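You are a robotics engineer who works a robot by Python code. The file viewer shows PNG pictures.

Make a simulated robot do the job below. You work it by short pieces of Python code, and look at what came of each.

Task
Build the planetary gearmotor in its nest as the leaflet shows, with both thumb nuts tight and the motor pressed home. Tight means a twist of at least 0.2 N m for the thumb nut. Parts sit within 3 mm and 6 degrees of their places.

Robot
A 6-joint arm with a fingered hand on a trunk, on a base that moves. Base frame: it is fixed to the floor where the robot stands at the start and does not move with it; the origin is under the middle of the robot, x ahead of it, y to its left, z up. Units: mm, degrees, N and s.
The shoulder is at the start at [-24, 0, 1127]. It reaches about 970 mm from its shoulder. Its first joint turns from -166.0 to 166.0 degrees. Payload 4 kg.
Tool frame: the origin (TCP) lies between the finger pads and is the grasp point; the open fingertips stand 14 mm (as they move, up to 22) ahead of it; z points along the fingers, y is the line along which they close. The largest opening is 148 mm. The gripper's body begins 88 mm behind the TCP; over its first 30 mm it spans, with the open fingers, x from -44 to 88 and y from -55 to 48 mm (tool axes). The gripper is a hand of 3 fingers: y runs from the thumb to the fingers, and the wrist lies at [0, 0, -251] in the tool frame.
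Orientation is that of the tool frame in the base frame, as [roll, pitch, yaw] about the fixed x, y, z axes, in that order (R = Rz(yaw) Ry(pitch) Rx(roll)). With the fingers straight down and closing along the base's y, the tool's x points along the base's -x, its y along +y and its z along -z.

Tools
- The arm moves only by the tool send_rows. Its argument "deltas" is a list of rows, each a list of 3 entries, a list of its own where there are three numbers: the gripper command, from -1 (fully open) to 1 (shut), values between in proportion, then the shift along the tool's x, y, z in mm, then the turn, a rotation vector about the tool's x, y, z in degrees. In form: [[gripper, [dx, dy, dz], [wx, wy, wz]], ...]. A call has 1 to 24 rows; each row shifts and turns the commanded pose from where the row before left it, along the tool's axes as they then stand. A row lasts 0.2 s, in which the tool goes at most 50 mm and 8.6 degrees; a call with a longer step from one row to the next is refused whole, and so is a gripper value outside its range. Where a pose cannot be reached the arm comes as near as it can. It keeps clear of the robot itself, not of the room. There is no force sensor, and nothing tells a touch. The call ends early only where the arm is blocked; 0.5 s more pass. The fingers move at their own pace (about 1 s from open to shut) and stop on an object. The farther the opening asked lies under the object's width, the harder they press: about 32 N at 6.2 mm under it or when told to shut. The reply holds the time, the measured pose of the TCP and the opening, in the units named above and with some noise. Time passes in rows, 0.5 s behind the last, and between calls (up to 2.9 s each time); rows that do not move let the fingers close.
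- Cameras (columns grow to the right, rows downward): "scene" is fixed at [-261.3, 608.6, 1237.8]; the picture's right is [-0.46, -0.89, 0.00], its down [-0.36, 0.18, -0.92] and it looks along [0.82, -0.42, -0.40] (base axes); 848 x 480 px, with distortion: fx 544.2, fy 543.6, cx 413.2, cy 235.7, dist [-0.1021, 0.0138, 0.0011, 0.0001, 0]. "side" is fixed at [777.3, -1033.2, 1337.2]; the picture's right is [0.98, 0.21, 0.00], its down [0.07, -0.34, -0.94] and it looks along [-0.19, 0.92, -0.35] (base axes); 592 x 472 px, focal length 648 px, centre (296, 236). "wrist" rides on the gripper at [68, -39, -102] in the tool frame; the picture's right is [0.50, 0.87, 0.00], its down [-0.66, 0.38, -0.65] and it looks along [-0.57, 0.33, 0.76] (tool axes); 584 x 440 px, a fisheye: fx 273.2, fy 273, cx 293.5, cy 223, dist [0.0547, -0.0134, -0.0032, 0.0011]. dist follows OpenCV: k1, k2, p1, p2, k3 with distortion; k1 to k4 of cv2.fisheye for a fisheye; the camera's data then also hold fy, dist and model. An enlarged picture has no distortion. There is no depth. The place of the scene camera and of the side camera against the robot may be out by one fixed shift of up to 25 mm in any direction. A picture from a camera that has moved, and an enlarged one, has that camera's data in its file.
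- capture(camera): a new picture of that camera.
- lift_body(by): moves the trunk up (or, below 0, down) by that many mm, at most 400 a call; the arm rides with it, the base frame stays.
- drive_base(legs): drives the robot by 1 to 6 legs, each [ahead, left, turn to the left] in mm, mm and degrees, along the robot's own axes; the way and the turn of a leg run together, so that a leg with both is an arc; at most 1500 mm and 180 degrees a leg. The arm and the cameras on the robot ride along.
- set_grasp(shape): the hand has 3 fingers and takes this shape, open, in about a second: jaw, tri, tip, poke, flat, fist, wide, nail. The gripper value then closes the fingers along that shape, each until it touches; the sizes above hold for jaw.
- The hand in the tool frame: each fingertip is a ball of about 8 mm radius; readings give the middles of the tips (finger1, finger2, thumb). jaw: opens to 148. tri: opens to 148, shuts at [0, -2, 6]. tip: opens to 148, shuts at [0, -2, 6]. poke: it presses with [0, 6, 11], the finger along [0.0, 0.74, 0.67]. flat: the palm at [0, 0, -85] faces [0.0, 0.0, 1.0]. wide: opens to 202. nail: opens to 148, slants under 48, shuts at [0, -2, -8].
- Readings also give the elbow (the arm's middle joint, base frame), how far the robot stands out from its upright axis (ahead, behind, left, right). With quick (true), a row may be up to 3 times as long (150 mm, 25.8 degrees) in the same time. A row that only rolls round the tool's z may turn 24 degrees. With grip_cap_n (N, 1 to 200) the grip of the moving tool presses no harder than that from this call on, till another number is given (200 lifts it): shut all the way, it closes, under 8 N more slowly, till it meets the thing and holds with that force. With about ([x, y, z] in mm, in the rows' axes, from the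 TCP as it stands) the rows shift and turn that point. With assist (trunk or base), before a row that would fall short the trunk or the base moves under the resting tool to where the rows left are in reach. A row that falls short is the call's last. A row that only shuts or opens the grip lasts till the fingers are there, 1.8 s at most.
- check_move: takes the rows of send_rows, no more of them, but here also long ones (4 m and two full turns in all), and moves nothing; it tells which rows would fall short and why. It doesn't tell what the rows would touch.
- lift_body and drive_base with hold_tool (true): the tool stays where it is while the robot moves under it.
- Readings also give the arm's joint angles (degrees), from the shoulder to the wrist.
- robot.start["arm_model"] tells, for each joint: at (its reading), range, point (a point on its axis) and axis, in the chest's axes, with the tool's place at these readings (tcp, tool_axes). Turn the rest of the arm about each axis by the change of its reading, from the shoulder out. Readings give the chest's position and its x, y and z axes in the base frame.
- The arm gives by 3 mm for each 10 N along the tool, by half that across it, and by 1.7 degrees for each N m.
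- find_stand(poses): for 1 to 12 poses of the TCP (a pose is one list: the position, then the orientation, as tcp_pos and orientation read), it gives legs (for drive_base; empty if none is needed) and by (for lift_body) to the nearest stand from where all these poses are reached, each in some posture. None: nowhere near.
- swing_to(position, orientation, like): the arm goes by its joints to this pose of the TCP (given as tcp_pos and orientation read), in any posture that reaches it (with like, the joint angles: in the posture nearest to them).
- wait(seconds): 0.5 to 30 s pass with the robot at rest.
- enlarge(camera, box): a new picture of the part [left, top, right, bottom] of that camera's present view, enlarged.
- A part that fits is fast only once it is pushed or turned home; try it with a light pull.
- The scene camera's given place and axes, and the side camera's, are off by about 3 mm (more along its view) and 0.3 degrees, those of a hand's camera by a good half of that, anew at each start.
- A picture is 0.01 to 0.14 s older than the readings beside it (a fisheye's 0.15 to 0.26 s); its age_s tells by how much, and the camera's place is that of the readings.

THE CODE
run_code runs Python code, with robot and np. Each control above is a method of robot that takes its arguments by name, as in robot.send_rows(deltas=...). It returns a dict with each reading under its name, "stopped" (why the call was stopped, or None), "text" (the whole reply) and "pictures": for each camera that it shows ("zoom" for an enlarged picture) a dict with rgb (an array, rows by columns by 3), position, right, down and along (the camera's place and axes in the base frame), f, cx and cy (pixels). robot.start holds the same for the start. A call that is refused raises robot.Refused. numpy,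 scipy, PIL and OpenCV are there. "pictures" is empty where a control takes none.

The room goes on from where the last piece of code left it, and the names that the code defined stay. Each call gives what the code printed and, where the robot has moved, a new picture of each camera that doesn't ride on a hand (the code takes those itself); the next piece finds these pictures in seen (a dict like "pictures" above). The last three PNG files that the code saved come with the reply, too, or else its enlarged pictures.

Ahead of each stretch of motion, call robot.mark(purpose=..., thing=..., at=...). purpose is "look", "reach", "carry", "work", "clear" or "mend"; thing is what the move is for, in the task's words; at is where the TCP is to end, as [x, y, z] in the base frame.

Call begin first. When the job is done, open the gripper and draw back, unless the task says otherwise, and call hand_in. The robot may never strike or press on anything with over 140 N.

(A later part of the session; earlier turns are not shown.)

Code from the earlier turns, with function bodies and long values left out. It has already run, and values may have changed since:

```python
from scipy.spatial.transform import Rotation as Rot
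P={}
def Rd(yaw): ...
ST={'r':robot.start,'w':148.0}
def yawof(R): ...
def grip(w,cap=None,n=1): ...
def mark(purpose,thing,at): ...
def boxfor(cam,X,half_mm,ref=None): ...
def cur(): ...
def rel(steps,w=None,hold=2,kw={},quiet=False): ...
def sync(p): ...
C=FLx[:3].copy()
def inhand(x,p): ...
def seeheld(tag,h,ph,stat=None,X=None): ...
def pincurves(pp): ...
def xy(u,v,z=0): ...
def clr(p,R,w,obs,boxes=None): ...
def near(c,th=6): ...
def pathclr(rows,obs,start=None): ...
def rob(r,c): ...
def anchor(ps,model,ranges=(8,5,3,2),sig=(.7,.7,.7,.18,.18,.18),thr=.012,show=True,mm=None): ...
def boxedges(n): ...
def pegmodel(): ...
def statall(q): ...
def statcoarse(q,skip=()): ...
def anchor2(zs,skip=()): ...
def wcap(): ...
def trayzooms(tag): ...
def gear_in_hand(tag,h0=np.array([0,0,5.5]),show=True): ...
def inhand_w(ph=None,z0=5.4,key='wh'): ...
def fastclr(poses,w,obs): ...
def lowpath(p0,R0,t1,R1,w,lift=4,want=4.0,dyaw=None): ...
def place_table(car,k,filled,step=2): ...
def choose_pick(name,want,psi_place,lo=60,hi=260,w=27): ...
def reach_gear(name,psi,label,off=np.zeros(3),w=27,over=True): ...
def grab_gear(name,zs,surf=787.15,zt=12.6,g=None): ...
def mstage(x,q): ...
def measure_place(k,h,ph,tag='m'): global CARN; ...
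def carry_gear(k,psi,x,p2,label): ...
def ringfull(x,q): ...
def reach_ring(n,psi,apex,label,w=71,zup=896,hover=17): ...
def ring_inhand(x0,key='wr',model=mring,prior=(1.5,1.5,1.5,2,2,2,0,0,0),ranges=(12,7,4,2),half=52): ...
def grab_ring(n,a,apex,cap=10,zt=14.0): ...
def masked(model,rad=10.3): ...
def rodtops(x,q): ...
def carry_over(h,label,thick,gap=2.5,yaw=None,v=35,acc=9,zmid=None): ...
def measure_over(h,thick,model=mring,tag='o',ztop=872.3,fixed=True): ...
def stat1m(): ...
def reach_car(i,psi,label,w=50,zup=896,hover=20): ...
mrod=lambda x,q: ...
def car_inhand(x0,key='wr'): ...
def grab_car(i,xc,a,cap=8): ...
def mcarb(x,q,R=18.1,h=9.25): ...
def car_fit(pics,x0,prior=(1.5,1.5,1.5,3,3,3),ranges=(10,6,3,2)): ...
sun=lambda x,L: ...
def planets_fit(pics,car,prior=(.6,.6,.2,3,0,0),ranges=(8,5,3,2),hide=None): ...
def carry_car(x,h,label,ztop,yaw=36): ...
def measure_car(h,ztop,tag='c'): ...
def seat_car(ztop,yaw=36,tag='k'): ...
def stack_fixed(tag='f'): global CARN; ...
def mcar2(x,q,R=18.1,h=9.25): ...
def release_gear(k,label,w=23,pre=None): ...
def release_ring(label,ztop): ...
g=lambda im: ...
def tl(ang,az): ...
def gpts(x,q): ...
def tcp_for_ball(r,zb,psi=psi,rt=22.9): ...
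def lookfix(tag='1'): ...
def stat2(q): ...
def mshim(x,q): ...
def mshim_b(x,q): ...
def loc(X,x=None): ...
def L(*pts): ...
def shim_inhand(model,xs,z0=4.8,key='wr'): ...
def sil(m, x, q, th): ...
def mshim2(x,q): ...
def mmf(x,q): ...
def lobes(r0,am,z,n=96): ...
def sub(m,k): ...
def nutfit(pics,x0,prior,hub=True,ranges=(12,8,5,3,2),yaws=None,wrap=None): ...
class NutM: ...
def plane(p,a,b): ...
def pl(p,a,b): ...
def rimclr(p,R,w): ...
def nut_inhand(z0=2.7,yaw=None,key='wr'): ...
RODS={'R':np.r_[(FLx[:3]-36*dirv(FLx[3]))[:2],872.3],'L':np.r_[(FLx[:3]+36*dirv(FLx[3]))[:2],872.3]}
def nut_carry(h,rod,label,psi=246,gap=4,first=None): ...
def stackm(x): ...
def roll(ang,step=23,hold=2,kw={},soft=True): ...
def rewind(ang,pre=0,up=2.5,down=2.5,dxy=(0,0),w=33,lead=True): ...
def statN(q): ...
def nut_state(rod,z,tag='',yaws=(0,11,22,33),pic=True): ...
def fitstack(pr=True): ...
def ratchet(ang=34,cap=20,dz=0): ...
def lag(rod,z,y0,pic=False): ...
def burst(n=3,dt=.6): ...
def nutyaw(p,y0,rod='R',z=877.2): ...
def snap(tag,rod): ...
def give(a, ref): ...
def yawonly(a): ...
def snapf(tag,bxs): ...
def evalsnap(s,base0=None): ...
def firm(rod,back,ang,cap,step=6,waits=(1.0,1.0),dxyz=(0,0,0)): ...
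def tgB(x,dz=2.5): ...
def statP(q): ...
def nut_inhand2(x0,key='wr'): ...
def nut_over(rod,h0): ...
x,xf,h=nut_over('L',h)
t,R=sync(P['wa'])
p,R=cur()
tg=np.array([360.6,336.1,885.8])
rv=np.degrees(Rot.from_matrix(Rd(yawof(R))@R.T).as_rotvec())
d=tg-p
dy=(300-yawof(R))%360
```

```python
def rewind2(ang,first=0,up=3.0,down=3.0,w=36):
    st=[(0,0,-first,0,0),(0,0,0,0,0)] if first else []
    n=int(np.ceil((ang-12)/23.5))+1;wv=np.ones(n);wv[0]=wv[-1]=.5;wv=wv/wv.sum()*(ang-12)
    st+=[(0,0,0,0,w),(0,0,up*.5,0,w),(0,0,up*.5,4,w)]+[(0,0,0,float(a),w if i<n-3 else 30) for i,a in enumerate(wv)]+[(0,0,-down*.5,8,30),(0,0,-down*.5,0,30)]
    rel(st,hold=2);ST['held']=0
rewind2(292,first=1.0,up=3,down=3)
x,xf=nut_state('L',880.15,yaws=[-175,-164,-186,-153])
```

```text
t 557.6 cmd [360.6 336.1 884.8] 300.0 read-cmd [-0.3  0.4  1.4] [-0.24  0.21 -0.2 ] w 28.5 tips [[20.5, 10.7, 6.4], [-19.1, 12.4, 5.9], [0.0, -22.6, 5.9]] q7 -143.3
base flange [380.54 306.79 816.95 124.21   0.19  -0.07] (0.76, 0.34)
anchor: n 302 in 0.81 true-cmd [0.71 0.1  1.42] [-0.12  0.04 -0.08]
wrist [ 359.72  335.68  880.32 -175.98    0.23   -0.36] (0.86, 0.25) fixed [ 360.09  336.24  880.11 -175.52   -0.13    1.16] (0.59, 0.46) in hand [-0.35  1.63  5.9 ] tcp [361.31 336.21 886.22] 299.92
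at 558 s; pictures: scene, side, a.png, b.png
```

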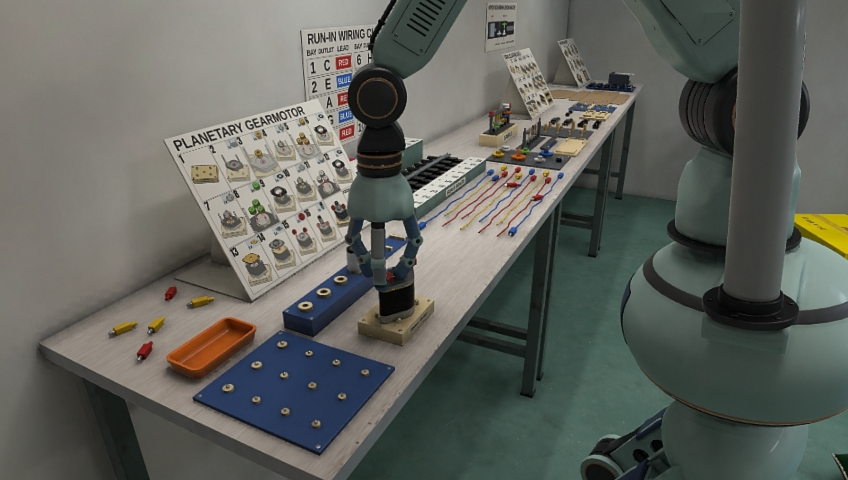

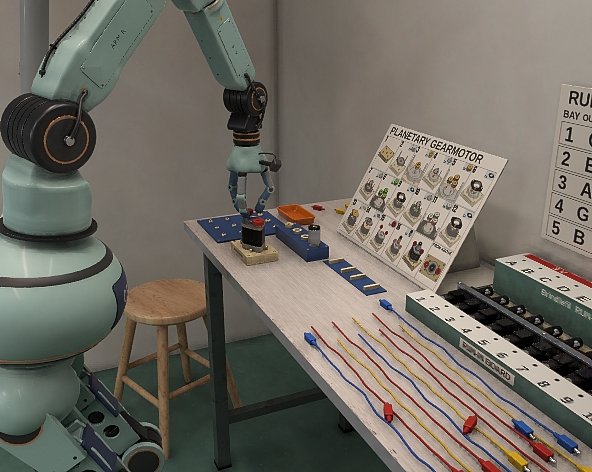

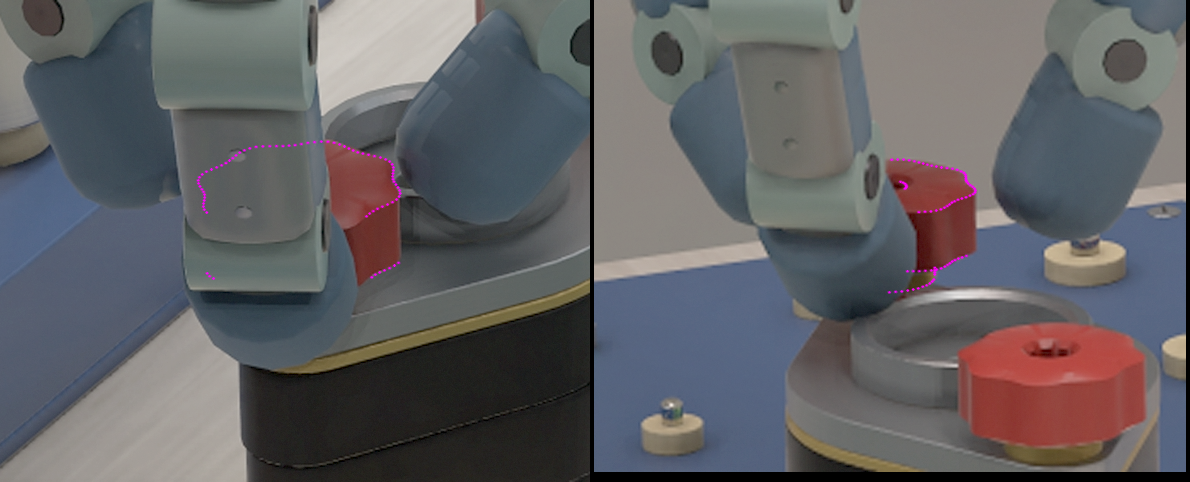

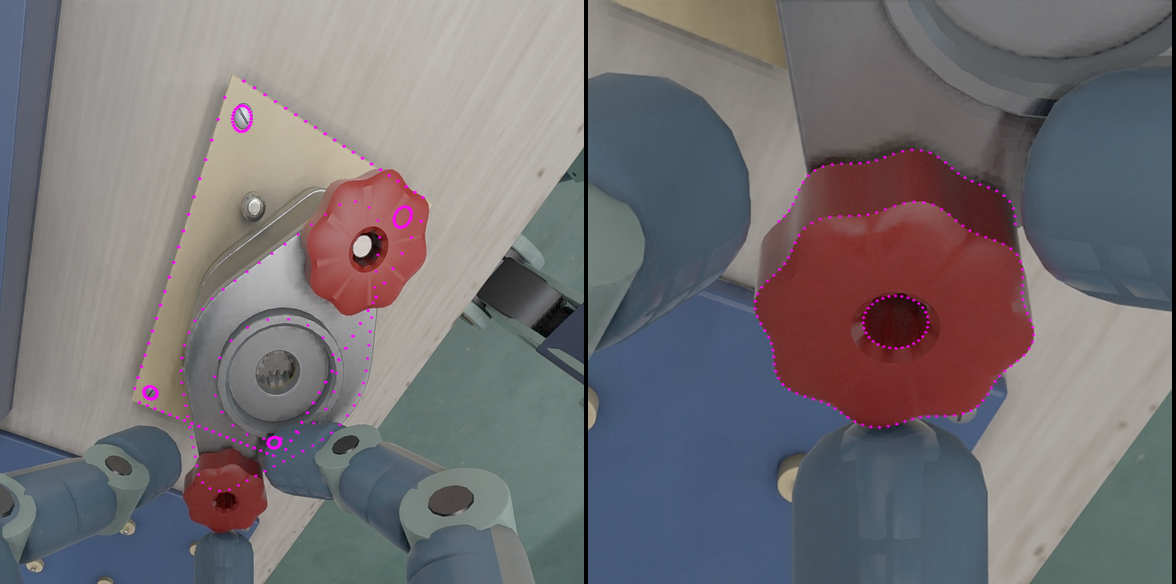

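```python
def screw(ang,dz,step=22):
    n=int(np.ceil(abs(ang)/step))+1;w=np.ones(n);w[0]=w[-1]=.5;w=w/w.sum()
    try: rel([(0,0,dz*k,float(ang*k)) for k in w],hold=2)
    except robot.Refused as e:
        print('refused',str(e)[:150]);n=int(np.ceil((abs(ang)-16)/step));a=(ang+16)/n
        rel([(0,0,dz/2,-8.)]+[(0,0,0,a)]*n+[(0,0,dz/2,-8.)],hold=2)
rel([(-.8,-.1,-.5,0,30)],hold=0,quiet=True)
grip(0,cap=5);ST['held']=25
screw(-292,-.7)
x,xf=nut_state('L',879.4,yaws=[-466,-455,-477,-444])
```

```text
t 559.2 cmd [359.8 336.  884.3] 300.0 read-cmd [ 0.  -0.3  0.2] [-0.29  0.3  -0.3 ] w 21.7 tips [[15.9, 8.5, 6.2], [-15.4, 9.7, 6.4], [-0.6, -19.1, 5.3]] q7 -143.0
t 563.5 cmd [359.8 336.  883.6] 8.0 read-cmd [ 0.  -0.3 -0.4] [-0.15  0.38 -0.1 ] w 20.8 tips [[15.9, 8.5, 6.2], [-15.6, 8.4, 6.2], [-0.6, -19.1, 5.3]] q7 148.4
base flange [380.31 307.   817.   124.55   0.51  -0.04] (0.78, 0.32)
anchor: n 305 in 0.75 true-cmd [ 0.64 -0.02  0.4 ] [-0.26  0.43 -0.29]
wrist [ 361.08  336.13  878.95 -467.63    0.07   -0.01] (0.84, 0.29) fixed [ 360.4   336.09  879.3  -467.25    0.59    0.03] (0.66, 0.56) in hand [0.13 0.2  4.61] tcp [360.44 335.98 884.  ] 7.71
at 565 s; pictures: scene, side, a.png, b.png
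```

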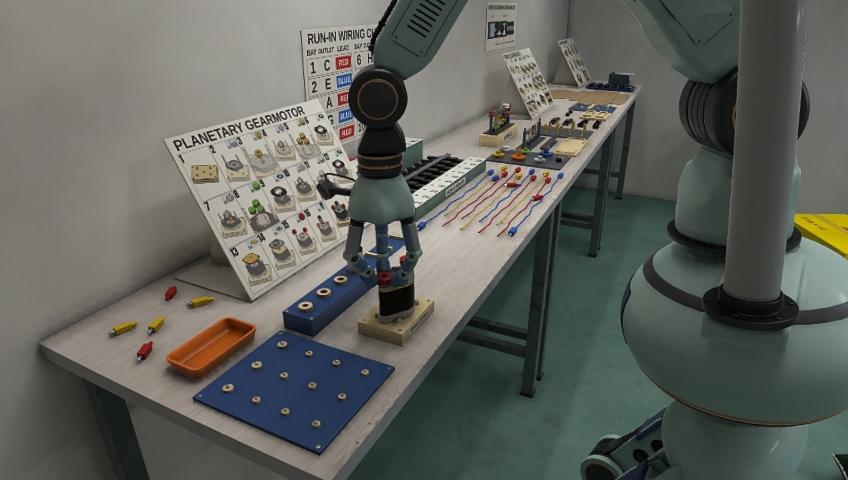

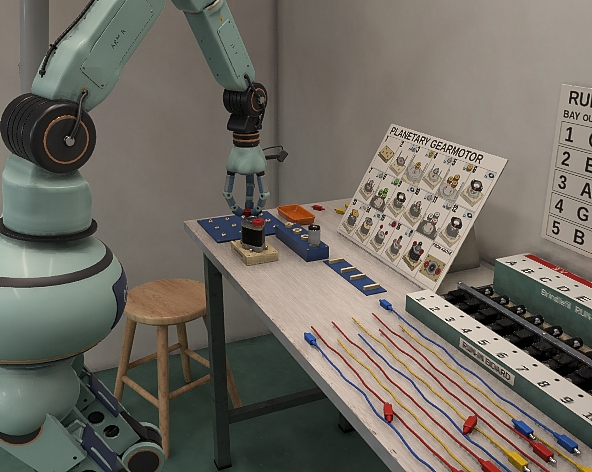

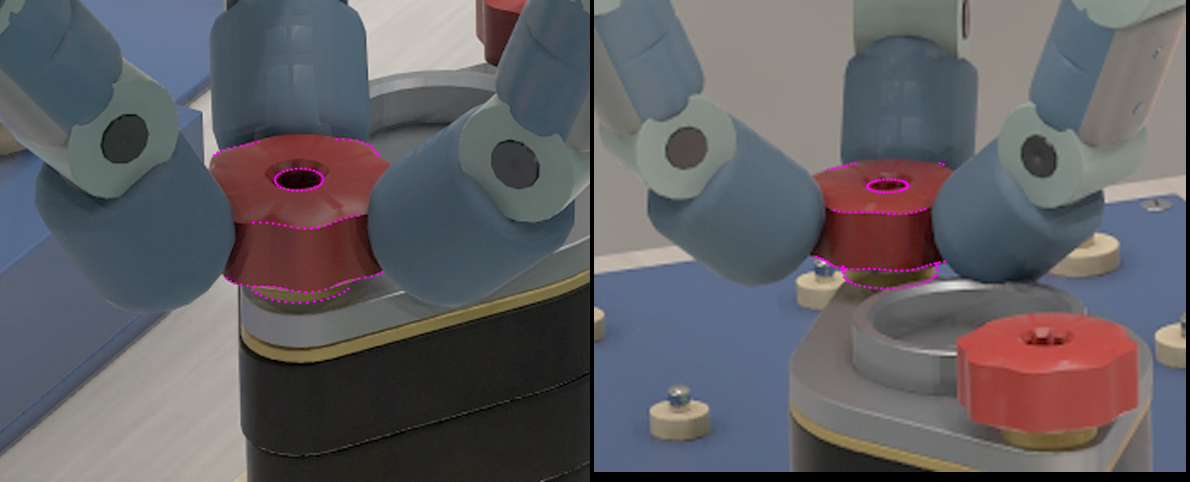

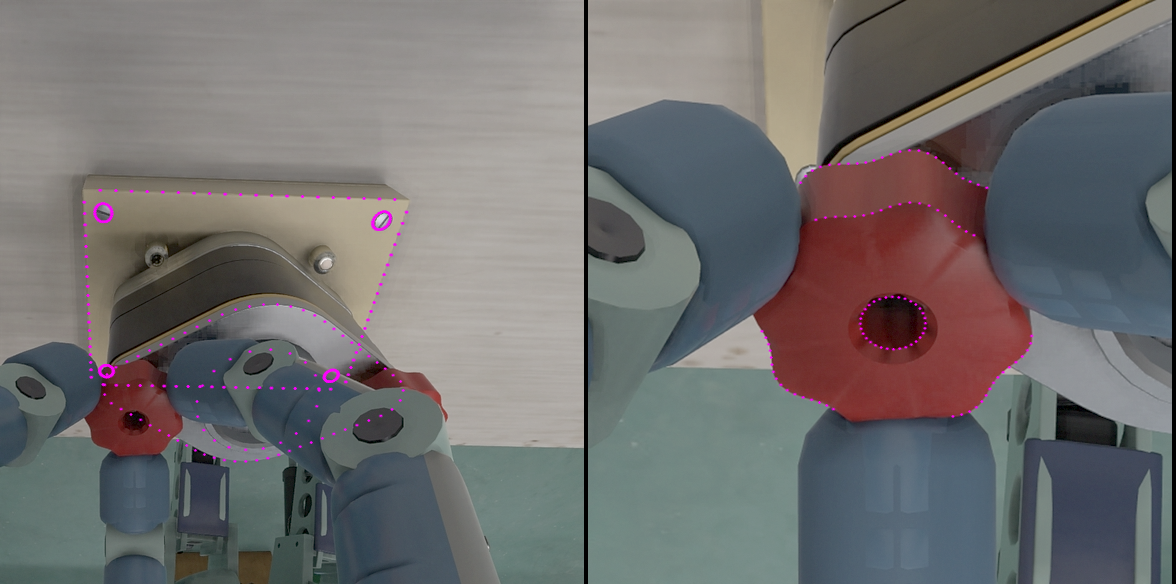

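```python
def cycle(rod,z,y0,ang=292,back=292,zend=883.9,cap=5,up=4,down=4,pic=True):
    rewind2(back,up=up,down=down,w=35)
    x,xf=nut_state(rod,z,yaws=[y0],pic=False);hn=inhand(x,P['wr'])[0];zt=xf[2]+hn[2];R=cur()[1]
    off=R@(np.r_[hn[:2]-[.2,.5],0]);print('true z',round(zt,2),'off',off.round(2))
    assert zend-.6<zt<zend+2.0 and np.linalg.norm(off)<1.8
    d=np.zeros(3)
    if np.linalg.norm(off)>.9: d[:2]=off[:2]*.6
    if zt>zend+1.2: d[2]=-.4
    if d.any(): rel([(*d,0,30)],hold=0,quiet=True)
    grip(0,cap=cap);ST['held']=25
    screw(-ang,float(np.clip(zend-zt-2.5*d[2],-.7,0))*.7)
    return nut_state(rod,z-ang/360,yaws=[y0-ang+2,y0-ang+13,y0-ang+24,y0-ang+35],pic=pic)
x,xf=cycle('L',879.3,-467.5)
```

```text
t 569.6 cmd [359.8 336.  883.6] 300.0 read-cmd [ 0.2 -0.2  0.5] [-0.21  0.57 -0.2 ] w 29.3 tips [[20.5, 11.3, 7.1], [-19.3, 10.9, 6.1], [0.1, -23.3, 6.3]] q7 -143.8
base flange [380.43 306.91 816.99 124.35   0.38  -0.06] (0.8, 0.4)
anchor: n 297 in 0.74 true-cmd [0.49 0.58 0.59] [-0.05  0.61 -0.16]
wrist [ 359.93  335.72  879.07 -467.76    0.24   -0.12] (0.9, 0.26) fixed [ 360.27  336.25  879.29 -468.14    0.02    1.03] (0.61, 0.43) in hand [0.59 0.7  5.12] tcp [360.29 336.59 884.19] 299.84
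true z 884.41 off [ 0.02 -0.44 -0.  ]
t 570.5 cmd [359.8 336.  883.6] 300.0 read-cmd [ 0.1 -0.2  0.2] [-0.21  0.57 -0.3 ] w 23.6 tips [[17.1, 10.2, 5.4], [-15.8, 8.3, 4.9], [0.2, -19.0, 6.3]] q7 -143.7
t 574.2 cmd [359.8  336.   883.24] 8.0 read-cmd [-0.5   1.8   0.86] [-0.21  0.07 -0.5 ] w 21.6 tips [[17.7, 10.7, 5.6], [-16.0, 9.3, 5.6], [-0.3, -17.9, 6.3]] q7 149.4
base flange [380.43 306.97 817.   124.73   0.43   0.28] (0.78, 0.27)
anchor: n 318 in 0.71 true-cmd [-0.05  0.45  1.2 ] [-0.07  0.24 -0.54]
wrist [ 361.15  335.04  879.14 -752.51    0.36    0.3 ] (0.82, 0.27) fixed [ 361.08  335.96  878.72 -753.42    0.41    0.  ] (0.66, 0.52) in hand [1.22 1.58 5.28] tcp [359.75 336.45 884.44] 7.45
at 575 s; pictures: scene, side, a.png, b.png
```

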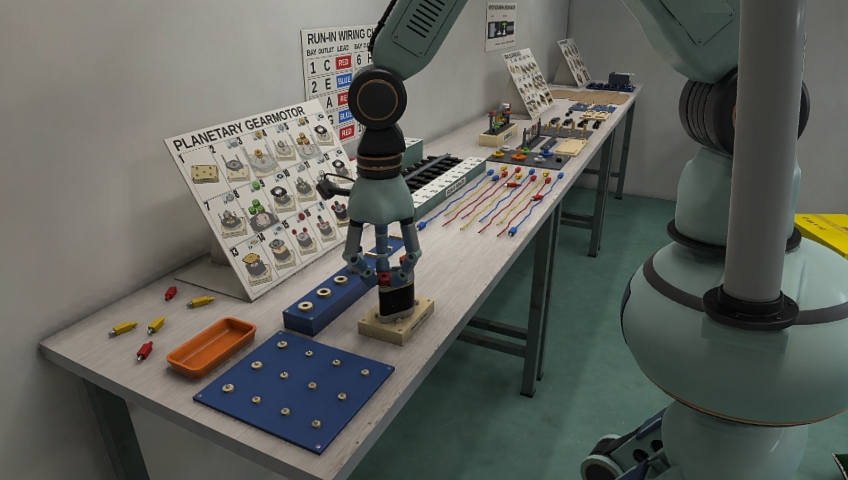

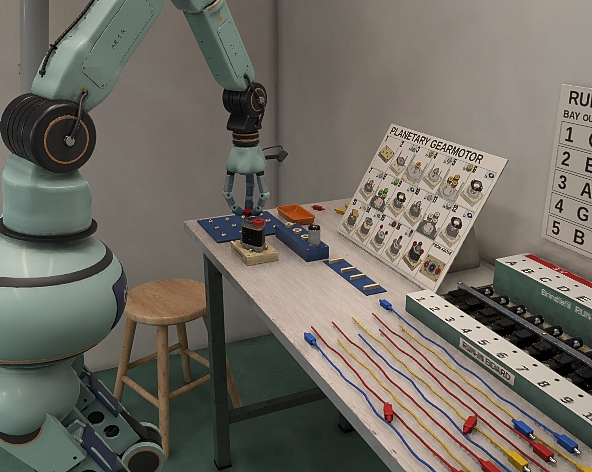

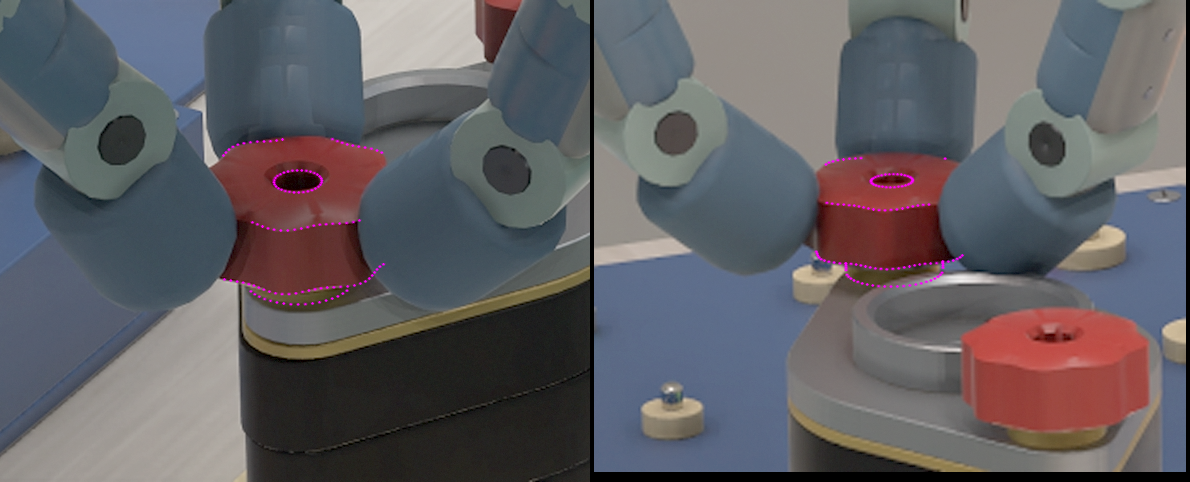

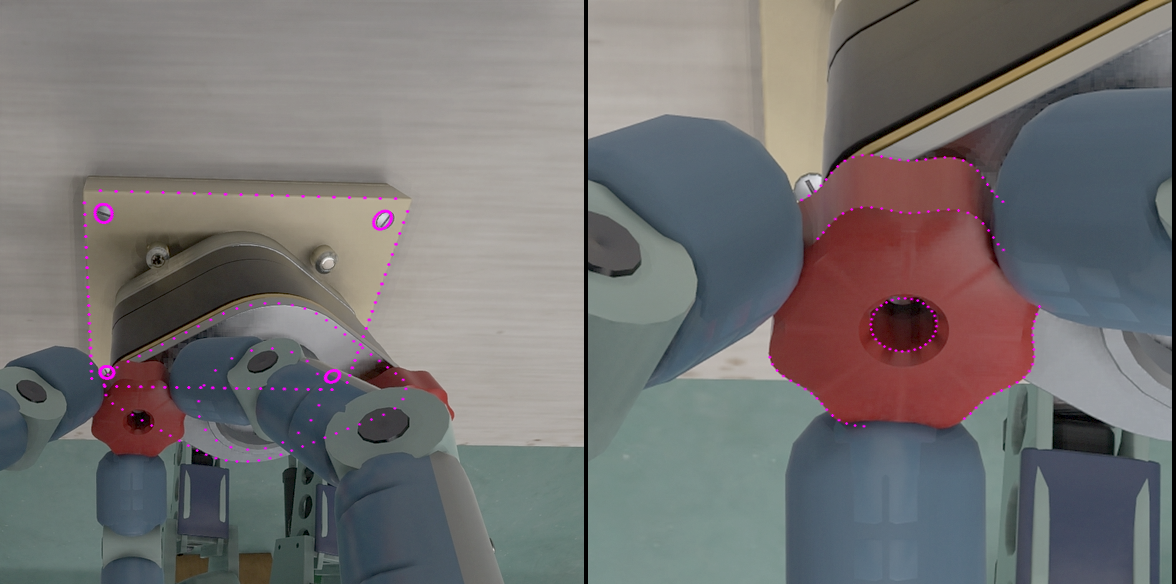

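```python
x,xf=cycle('L',878.5,-752.6,zend=883.9,up=4.3,down=4.0)
```

```text
t 583.1 cmd [359.8  336.   883.54] 300.0 read-cmd [ 0.   -0.3  -1.24] [-0.13  0.62 -0.29] w 30.3 tips [[19.7, 12.2, 6.1], [-19.8, 12.9, 5.3], [-0.4, -22.7, 6.4]] q7 -143.7
base flange [380.96 306.66 816.96 124.36   0.27  -0.02] (0.8, 0.36)
anchor: n 295 in 0.73 true-cmd [0.79 0.92 0.06] [-0.2   0.66 -0.3 ]
wrist [ 360.48  335.71  878.76 -752.53    0.03   -0.07] (0.87, 0.25) fixed [ 360.54  336.14  878.51 -752.67   -0.14    1.32] (0.53, 0.54) in hand [1.01 0.64 4.84] tcp [360.59 336.92 883.59] 299.69
true z 883.34 off [ 0.29 -0.77 -0.  ]
t 584.0 cmd [359.8  336.   883.54] 300.0 read-cmd [ 0.   -0.3  -1.24] [-0.13  0.62 -0.39] w 22.6 tips [[15.9, 9.9, 5.7], [-15.9, 9.0, 6.0], [0.4, -18.1, 6.4]] q7 -143.6
t 588.0 cmd [359.8  336.   883.54] 8.0 read-cmd [-1.8  -0.    0.06] [-0.24  0.27 -0.4 ] w 23.0 tips [[18.4, 10.5, 6.3], [-16.0, 9.5, 4.9], [0.4, -18.1, 4.4]] q7 149.3
base flange [381.48 306.19 817.08 124.58   0.54  -0.25] (0.78, 0.37)
anchor: n 328 in 0.77 true-cmd [-0.61 -0.18  0.48] [-0.22  0.1  -0.51]
wrist [  360.92   334.31   878.39 -1034.79     0.64    -0.44] (0.75, 0.35) fixed [  360.89   334.98   878.03 -1035.94     1.29    -0.2 ] (0.64, 0.51) in hand [1.53 1.71 5.63] tcp [359.19 335.82 884.01] 7.48
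at 588 s; pictures: scene, side, a.png, b.png
```

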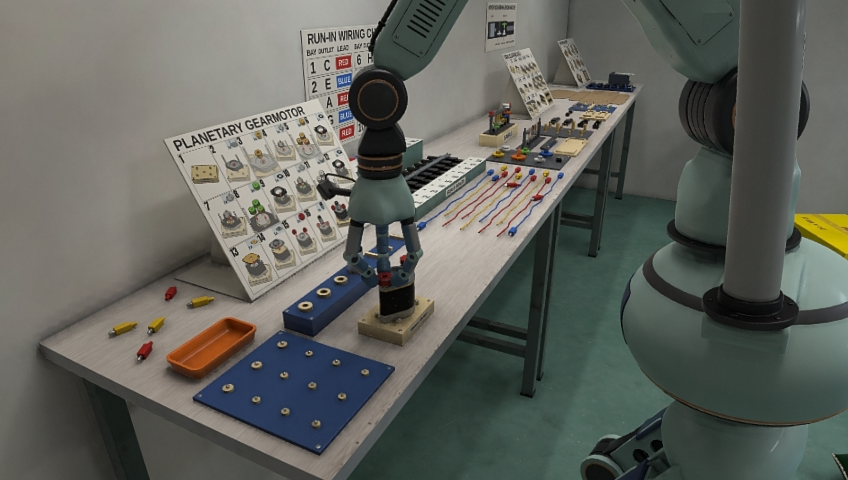

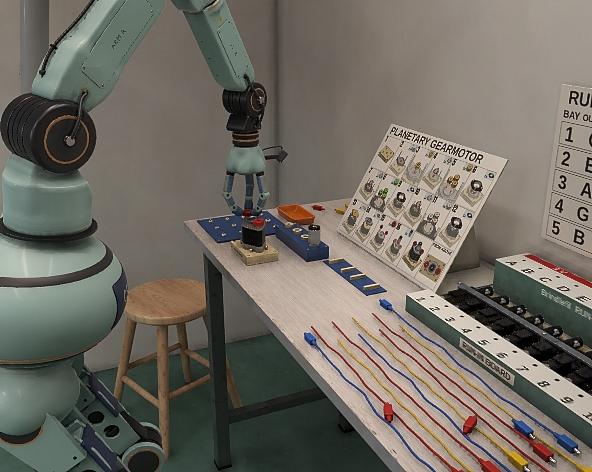

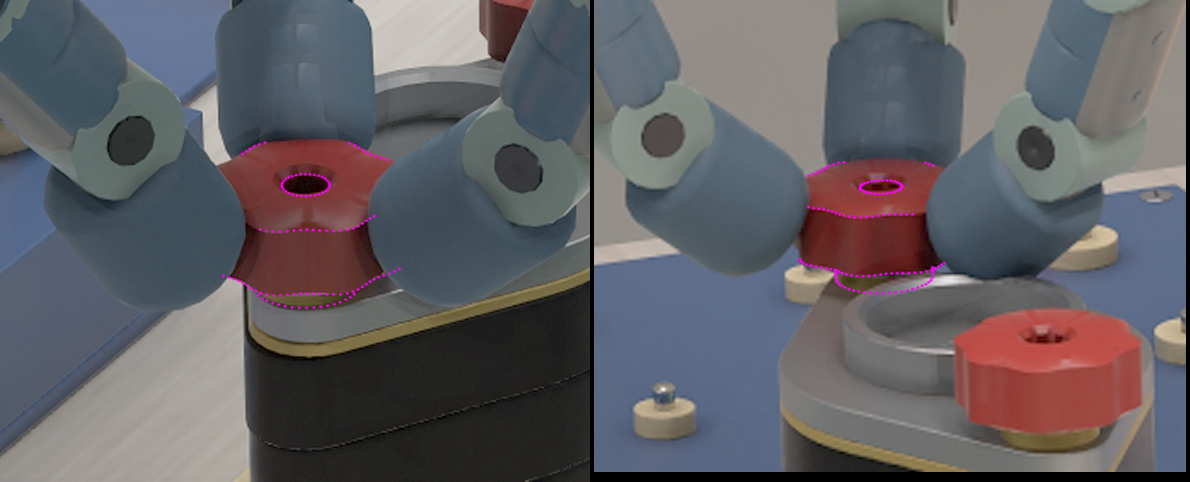

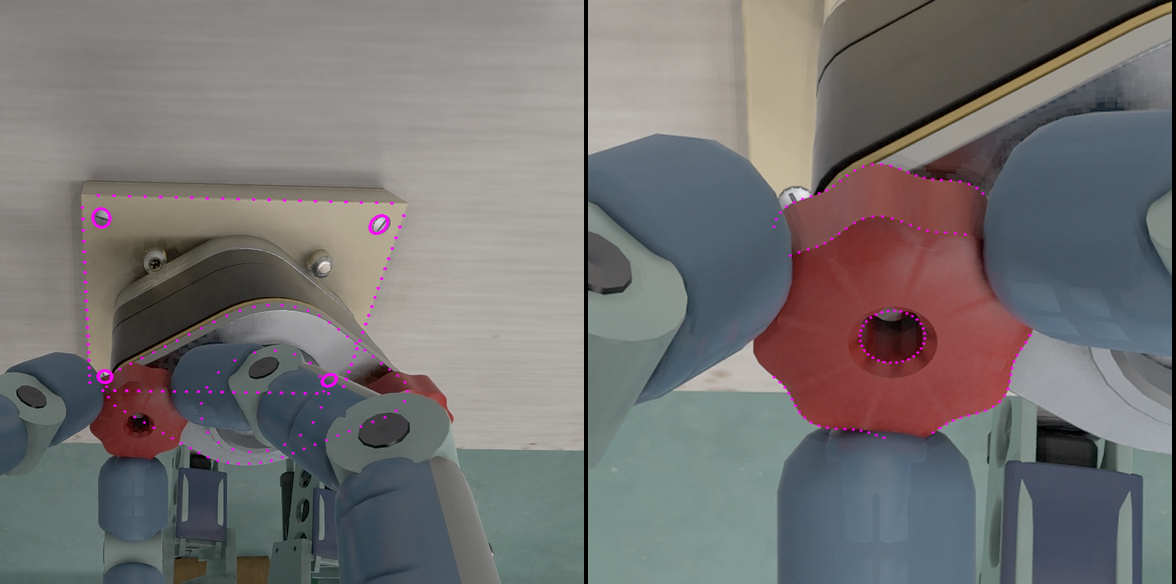

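```python
x,xf=cycle('L',877.75,-1035,ang=204,back=246,zend=883.8,up=4.3,down=4.0)
```

```text
t 592.6 cmd [359.8  336.   883.84] 254.0 read-cmd [ 0.   -0.5   0.16] [-0.04  0.22 -0.5 ] w 29.6 tips [[20.7, 11.7, 6.0], [-19.8, 11.0, 4.9], [-0.3, -23.7, 5.9]] q7 -96.7
base flange [381.84 306.16 816.93 124.43   0.15  -0.13] (0.86, 0.31)
anchor: n 312 in 0.71 true-cmd [ 1.35 -0.03  0.51] [ 0.13  0.28 -0.4 ]
wrist [  361.36   335.19   877.9  -1034.93     0.23    -0.14] (0.88, 0.24) fixed [  361.47   335.51   877.7  -1034.99     0.53    -0.03] (0.69, 0.52) in hand [ 0.69 -0.46  6.45] tcp [361.15 335.97 884.35] 253.6
true z 884.15 off [ 0.79 -0.74  0.  ]
t 594.0 cmd [360.27 335.56 883.84] 254.0 read-cmd [ 1.93  0.74 -0.34] [-0.04  0.22 -0.6 ] w 22.9 tips [[17.2, 10.2, 5.0], [-15.8, 10.1, 4.4], [-0.3, -18.0, 5.8]] q7 -96.8
t 596.7 cmd [360.27 335.56 883.59] 50.0 read-cmd [-0.57 -0.26  1.11] [-0.16  0.27 -0.5 ] w 23.2 tips [[16.6, 9.3, 4.6], [-15.7, 9.8, 5.8], [-0.2, -19.0, 5.8]] q7 106.8
base flange [380.61 306.85 816.98 124.16   0.29   0.03] (0.82, 0.28)
anchor: n 279 in 0.71 true-cmd [ 0.29 -0.09  0.42] [-0.12  0.34 -0.15]
wrist [  361.29   335.67   877.23 -1219.52     0.23    -0.03] (0.7, 0.35) fixed [  360.79   336.21   877.25 -1219.74     0.31     0.02] (0.68, 0.42) in hand [0.66 0.45 6.76] tcp [360.56 335.47 884.  ] 49.84
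at 597 s; pictures: scene, side, a.png, b.png
```

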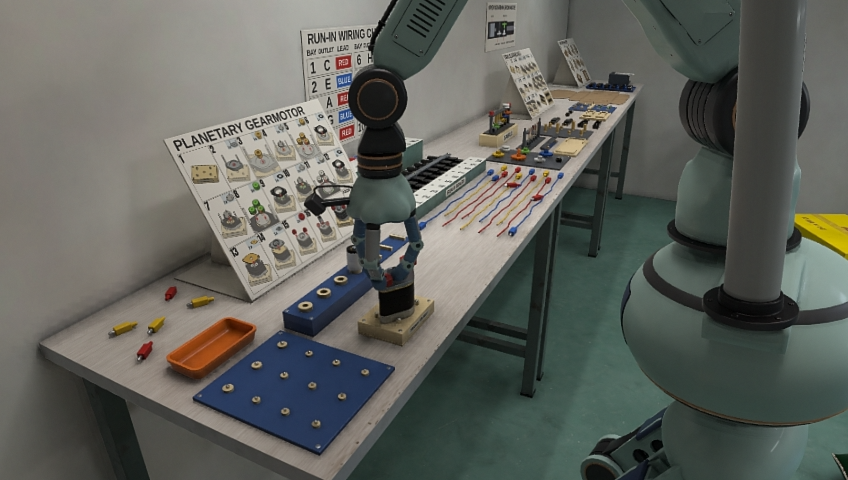

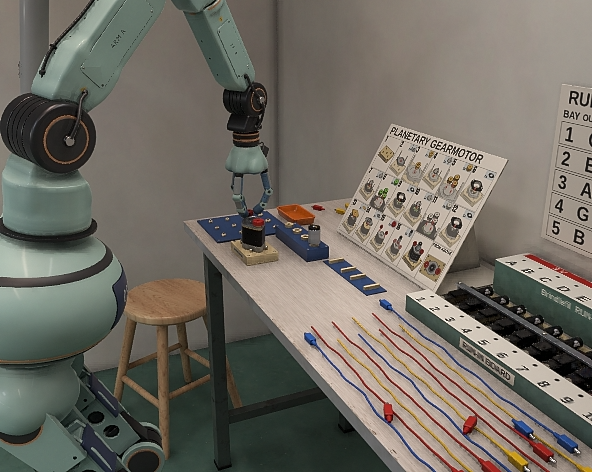

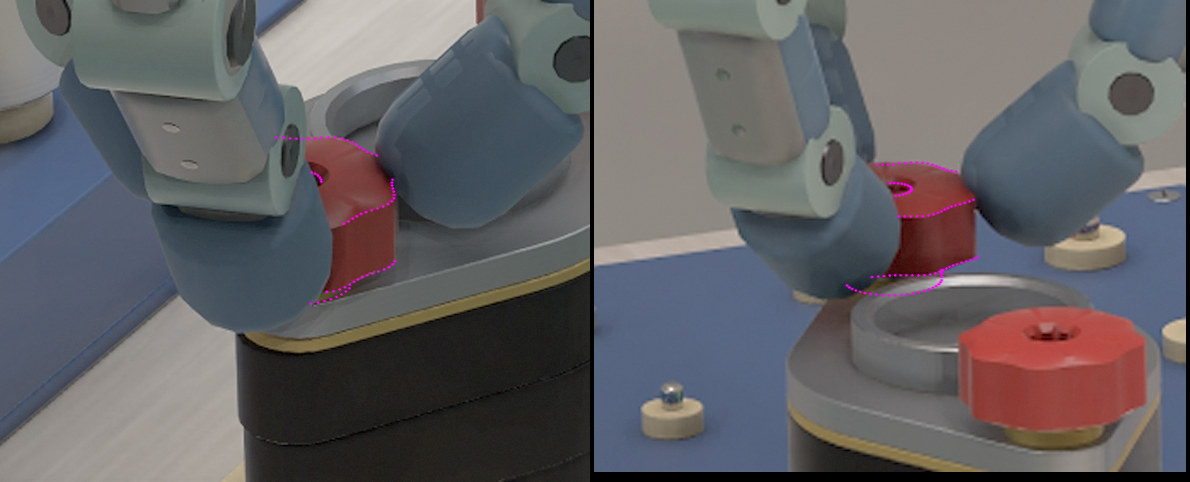

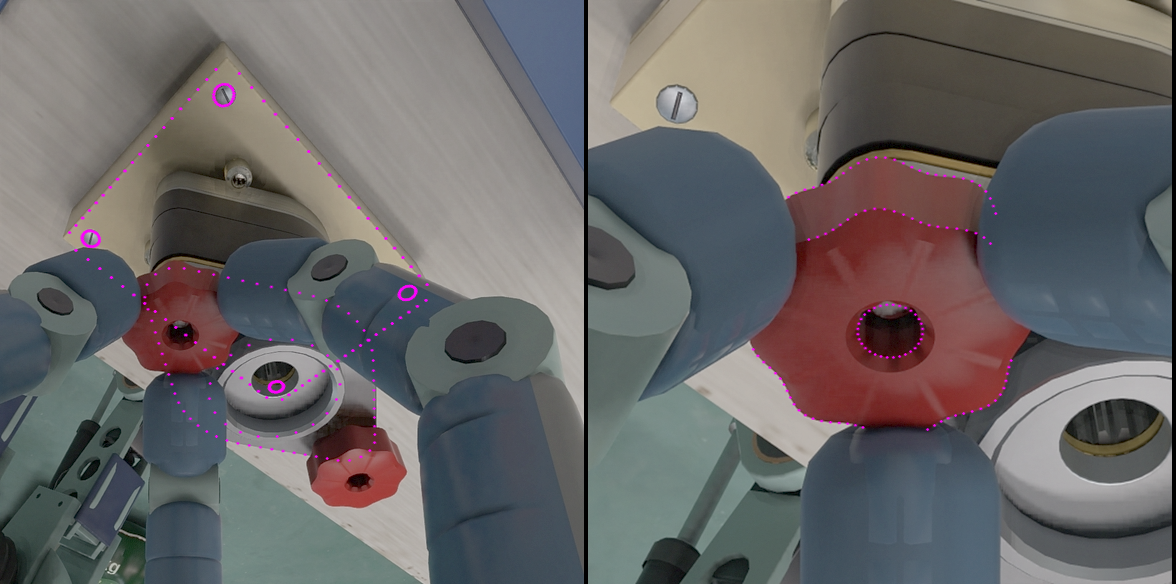

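```python
rel([(0,0,0,0,36),(0,0,0,0,36)],hold=0,quiet=True)
S=firm('L',0,34,24,step=7,waits=(.5,.5),dxyz=(.3,.3,-3.5))
x,xf=nut_state('L',877.15,yaws=[-1250,-1239,-1228])
```

```text
t 600.1 cmd [360.57 335.86 880.09] 50.0 read-cmd [ 1.73 -0.16 -0.79] [-0.16  0.27 -0.5 ] w 29.2 tips [[14.8, 9.3, 2.8], [-15.6, 9.3, 3.7], [0.2, -19.4, 4.4]] q7 106.8
t 601.8 cmd [360.57 335.86 880.09] 16.0 read-cmd [ 1.33 -0.46 -0.99] [-0.15  0.17 -0.5 ] w 29.7 tips [[14.8, 6.9, 3.3], [-12.7, 10.7, 3.9], [-0.6, -18.6, 4.3]] q7 140.9
t 604.3 cmd [360.57 335.86 880.09] 16.0 read-cmd [1.13 1.44 0.51] [-0.15  0.17 -0.5 ] w 46.4 tips [[25.6, 15.1, 5.8], [-26.8, 16.2, 5.1], [0.2, -30.8, 5.6]] q7 140.9
give 0.13 nut yaw 16.77 nut-hand 0.65 in hand [ 0.1  -0.66  2.27] tcp [361.8  334.85 880.2 ] (0.61, 0.34)
give -0.5 nut yaw 14.55 nut-hand -0.94 in hand [-0.03 -0.63  2.28] tcp [361.55 335.15 880.19] (0.59, 0.37)
give -0.49 nut yaw 13.91 nut-hand -1.6 in hand [-0.15 -0.76  2.29] tcp [361.63 335.03 880.06] (0.6, 0.34)
give -0.51 nut yaw 13.33 nut-hand -2.16 in hand [-1.29  0.26  3.57] tcp [361.77 336.18 880.89] (0.85, 0.25)
base flange [380.59 306.79 816.94 124.25   0.2   -0.09] (0.82, 0.32)
anchor: n 306 in 0.69 true-cmd [1.22 0.24 0.45] [-0.09  0.26 -0.48]
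wrist [  360.55   335.47   876.88 -1246.61     0.16     0.17] (0.86, 0.27) fixed [  360.46   336.18   877.12 -1246.47     0.44    -0.01] (0.68, 0.52) in hand [-1.34  0.27  3.66] tcp [361.79 336.1  880.54] 15.52
at 604 s; pictures: scene, side, a.png, b.png
```

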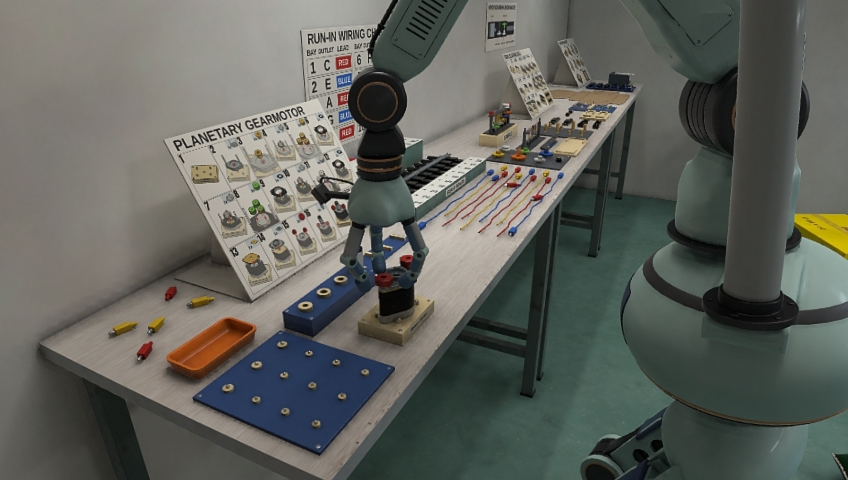

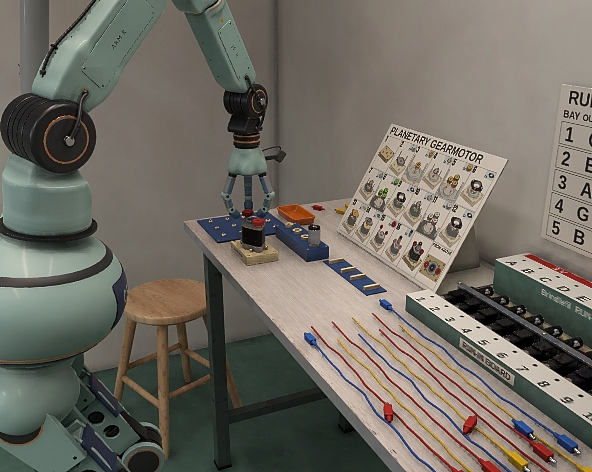

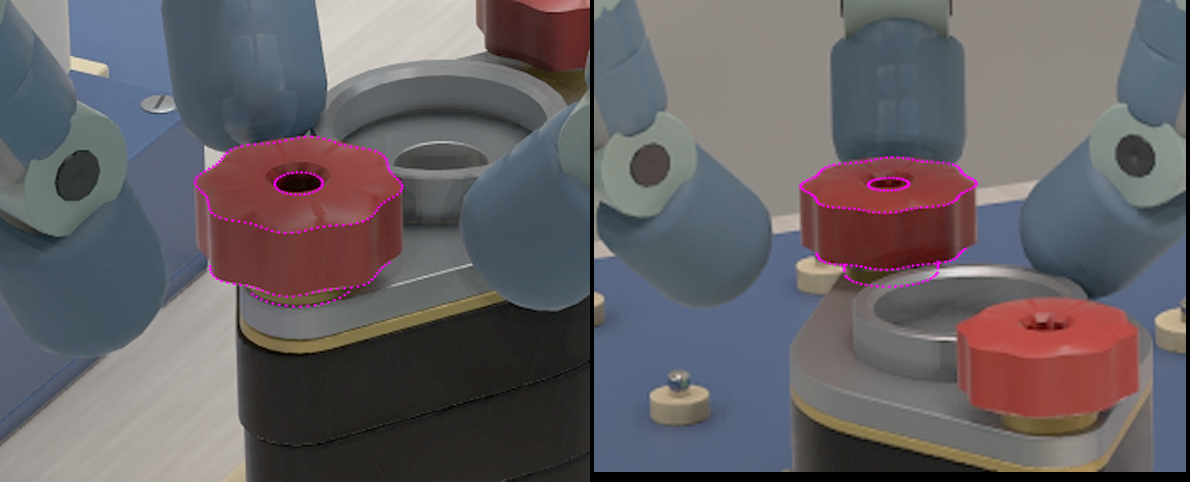

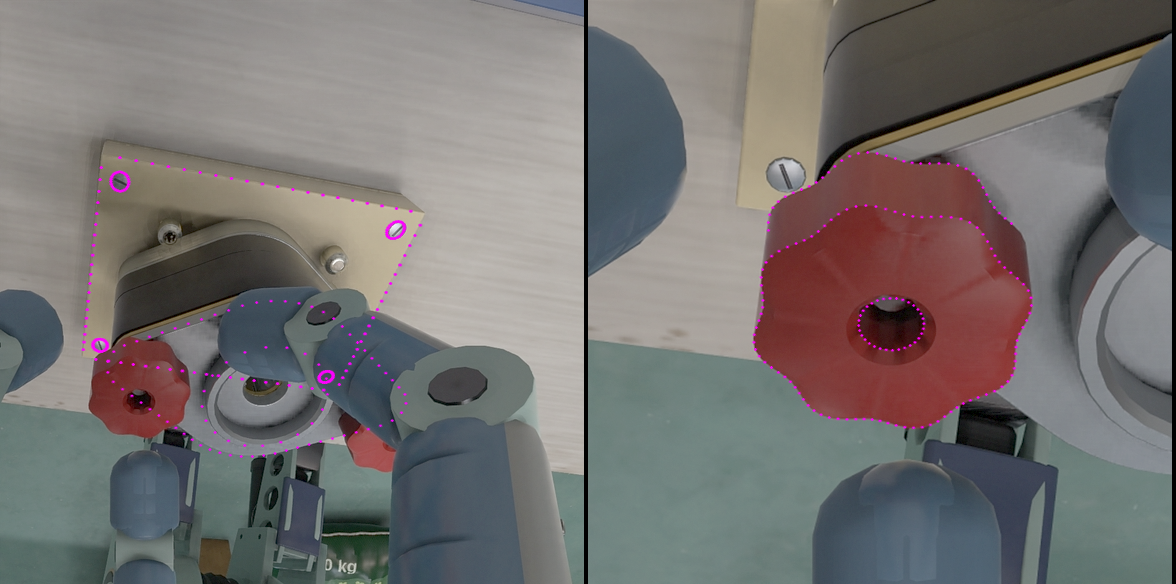

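```python
def firm(rod,back,ang,cap,step=7,waits=(.5,.5),dxyz=(0,0,0)):
    d=np.array(dxyz,float)
    rel([(*(d/2),back*.25,38),(*(d/2),back*.5,30),(0,0,0,back*.25,30)],hold=1,quiet=True)
    grip(0,cap=6);grip(0,cap=cap);ST['held']=25
    roll(-ang,step=step,hold=1)
    wcap();bxs=[boxfor('wrist',[*C[:2],835],80),boxfor('wrist',np.r_[RODS[rod][:2],874],27)]
    S=[snapf('a',bxs)]
    for i,w in enumerate(waits): robot.wait(seconds=w);S.append(snapf('b%d'%i,bxs))
    rel([(0,0,0,0,46)]*3,hold=0);ST['held']=0
    S.append(snapf('r',bxs))
    for s_ in S: evalsnap(s_)
    return S
S=firm('L',33,33,28,dxyz=(-.9,0,-.4))
x,xf=nut_state('L',877.05,yaws=[-1275,-1264,-1253])
```

```text
t 606.3 cmd [359.67 335.86 879.69] 49.0 read-cmd [0.03 0.24 0.11] [-0.09  0.21 -0.4 ] w 28.5 tips [[16.5, 9.4, 5.0], [-16.7, 8.3, 5.1], [-0.1, -18.3, 4.8]] q7 108.5
t 607.0 cmd [359.67 335.86 879.69] 49.0 read-cmd [-0.17  0.54 -0.19] [-0.23  0.2  -0.5 ] w 26.3 tips [[15.1, 8.5, 4.0], [-16.0, 9.5, 4.6], [0.8, -16.7, 4.3]] q7 108.5
t 609.2 cmd [359.67 335.86 879.69] 16.0 read-cmd [-0.47  0.24  0.21] [-0.18  0.26  0.  ] w 25.7 tips [[15.5, 8.6, 5.1], [-14.2, 10.2, 3.7], [0.8, -16.7, 4.3]] q7 141.2
t 612.0 cmd [359.67 335.86 879.69] 16.0 read-cmd [0.13 0.74 1.01] [-0.15  0.17 -0.2 ] w 45.2 tips [[25.5, 14.4, 5.6], [-27.2, 15.0, 6.8], [-0.6, -29.3, 6.5]] q7 141.3
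give -0.17 nut yaw 34.49 nut-hand 18.67 in hand [1.08 0.42 2.12] tcp [360.24 335.63 879.83] (0.59, 0.36)
give -0.16 nut yaw 33.17 nut-hand 17.34 in hand [0.92 0.24 2.3 ] tcp [360.37 335.52 879.89] (0.57, 0.39)
give -0.12 nut yaw 28.96 nut-hand 13.08 in hand [0.22 0.31 2.21] tcp [360.57 335.62 879.87] (0.59, 0.36)
give -0.45 nut yaw 29.01 nut-hand 13.47 in hand [0.56 0.3  3.19] tcp [360.12 335.46 880.93] (0.84, 0.3)
base flange [380.48 306.87 816.98 124.37   0.29  -0.09] (0.8, 0.38)
anchor: n 297 in 0.71 true-cmd [ 0.47 -0.29  1.1 ] [-0.12  0.19 -0.47]
wrist [  360.71   335.41   877.51 -1275.98     0.16     0.1 ] (0.85, 0.26) fixed [  360.42   336.18   877.26 -1275.51     0.45     0.04] (0.7, 0.52) in hand [0.52 0.29 3.28] tcp [360.14 335.56 880.79] 15.52
at 612 s; pictures: scene, side, a.png, b.png
```

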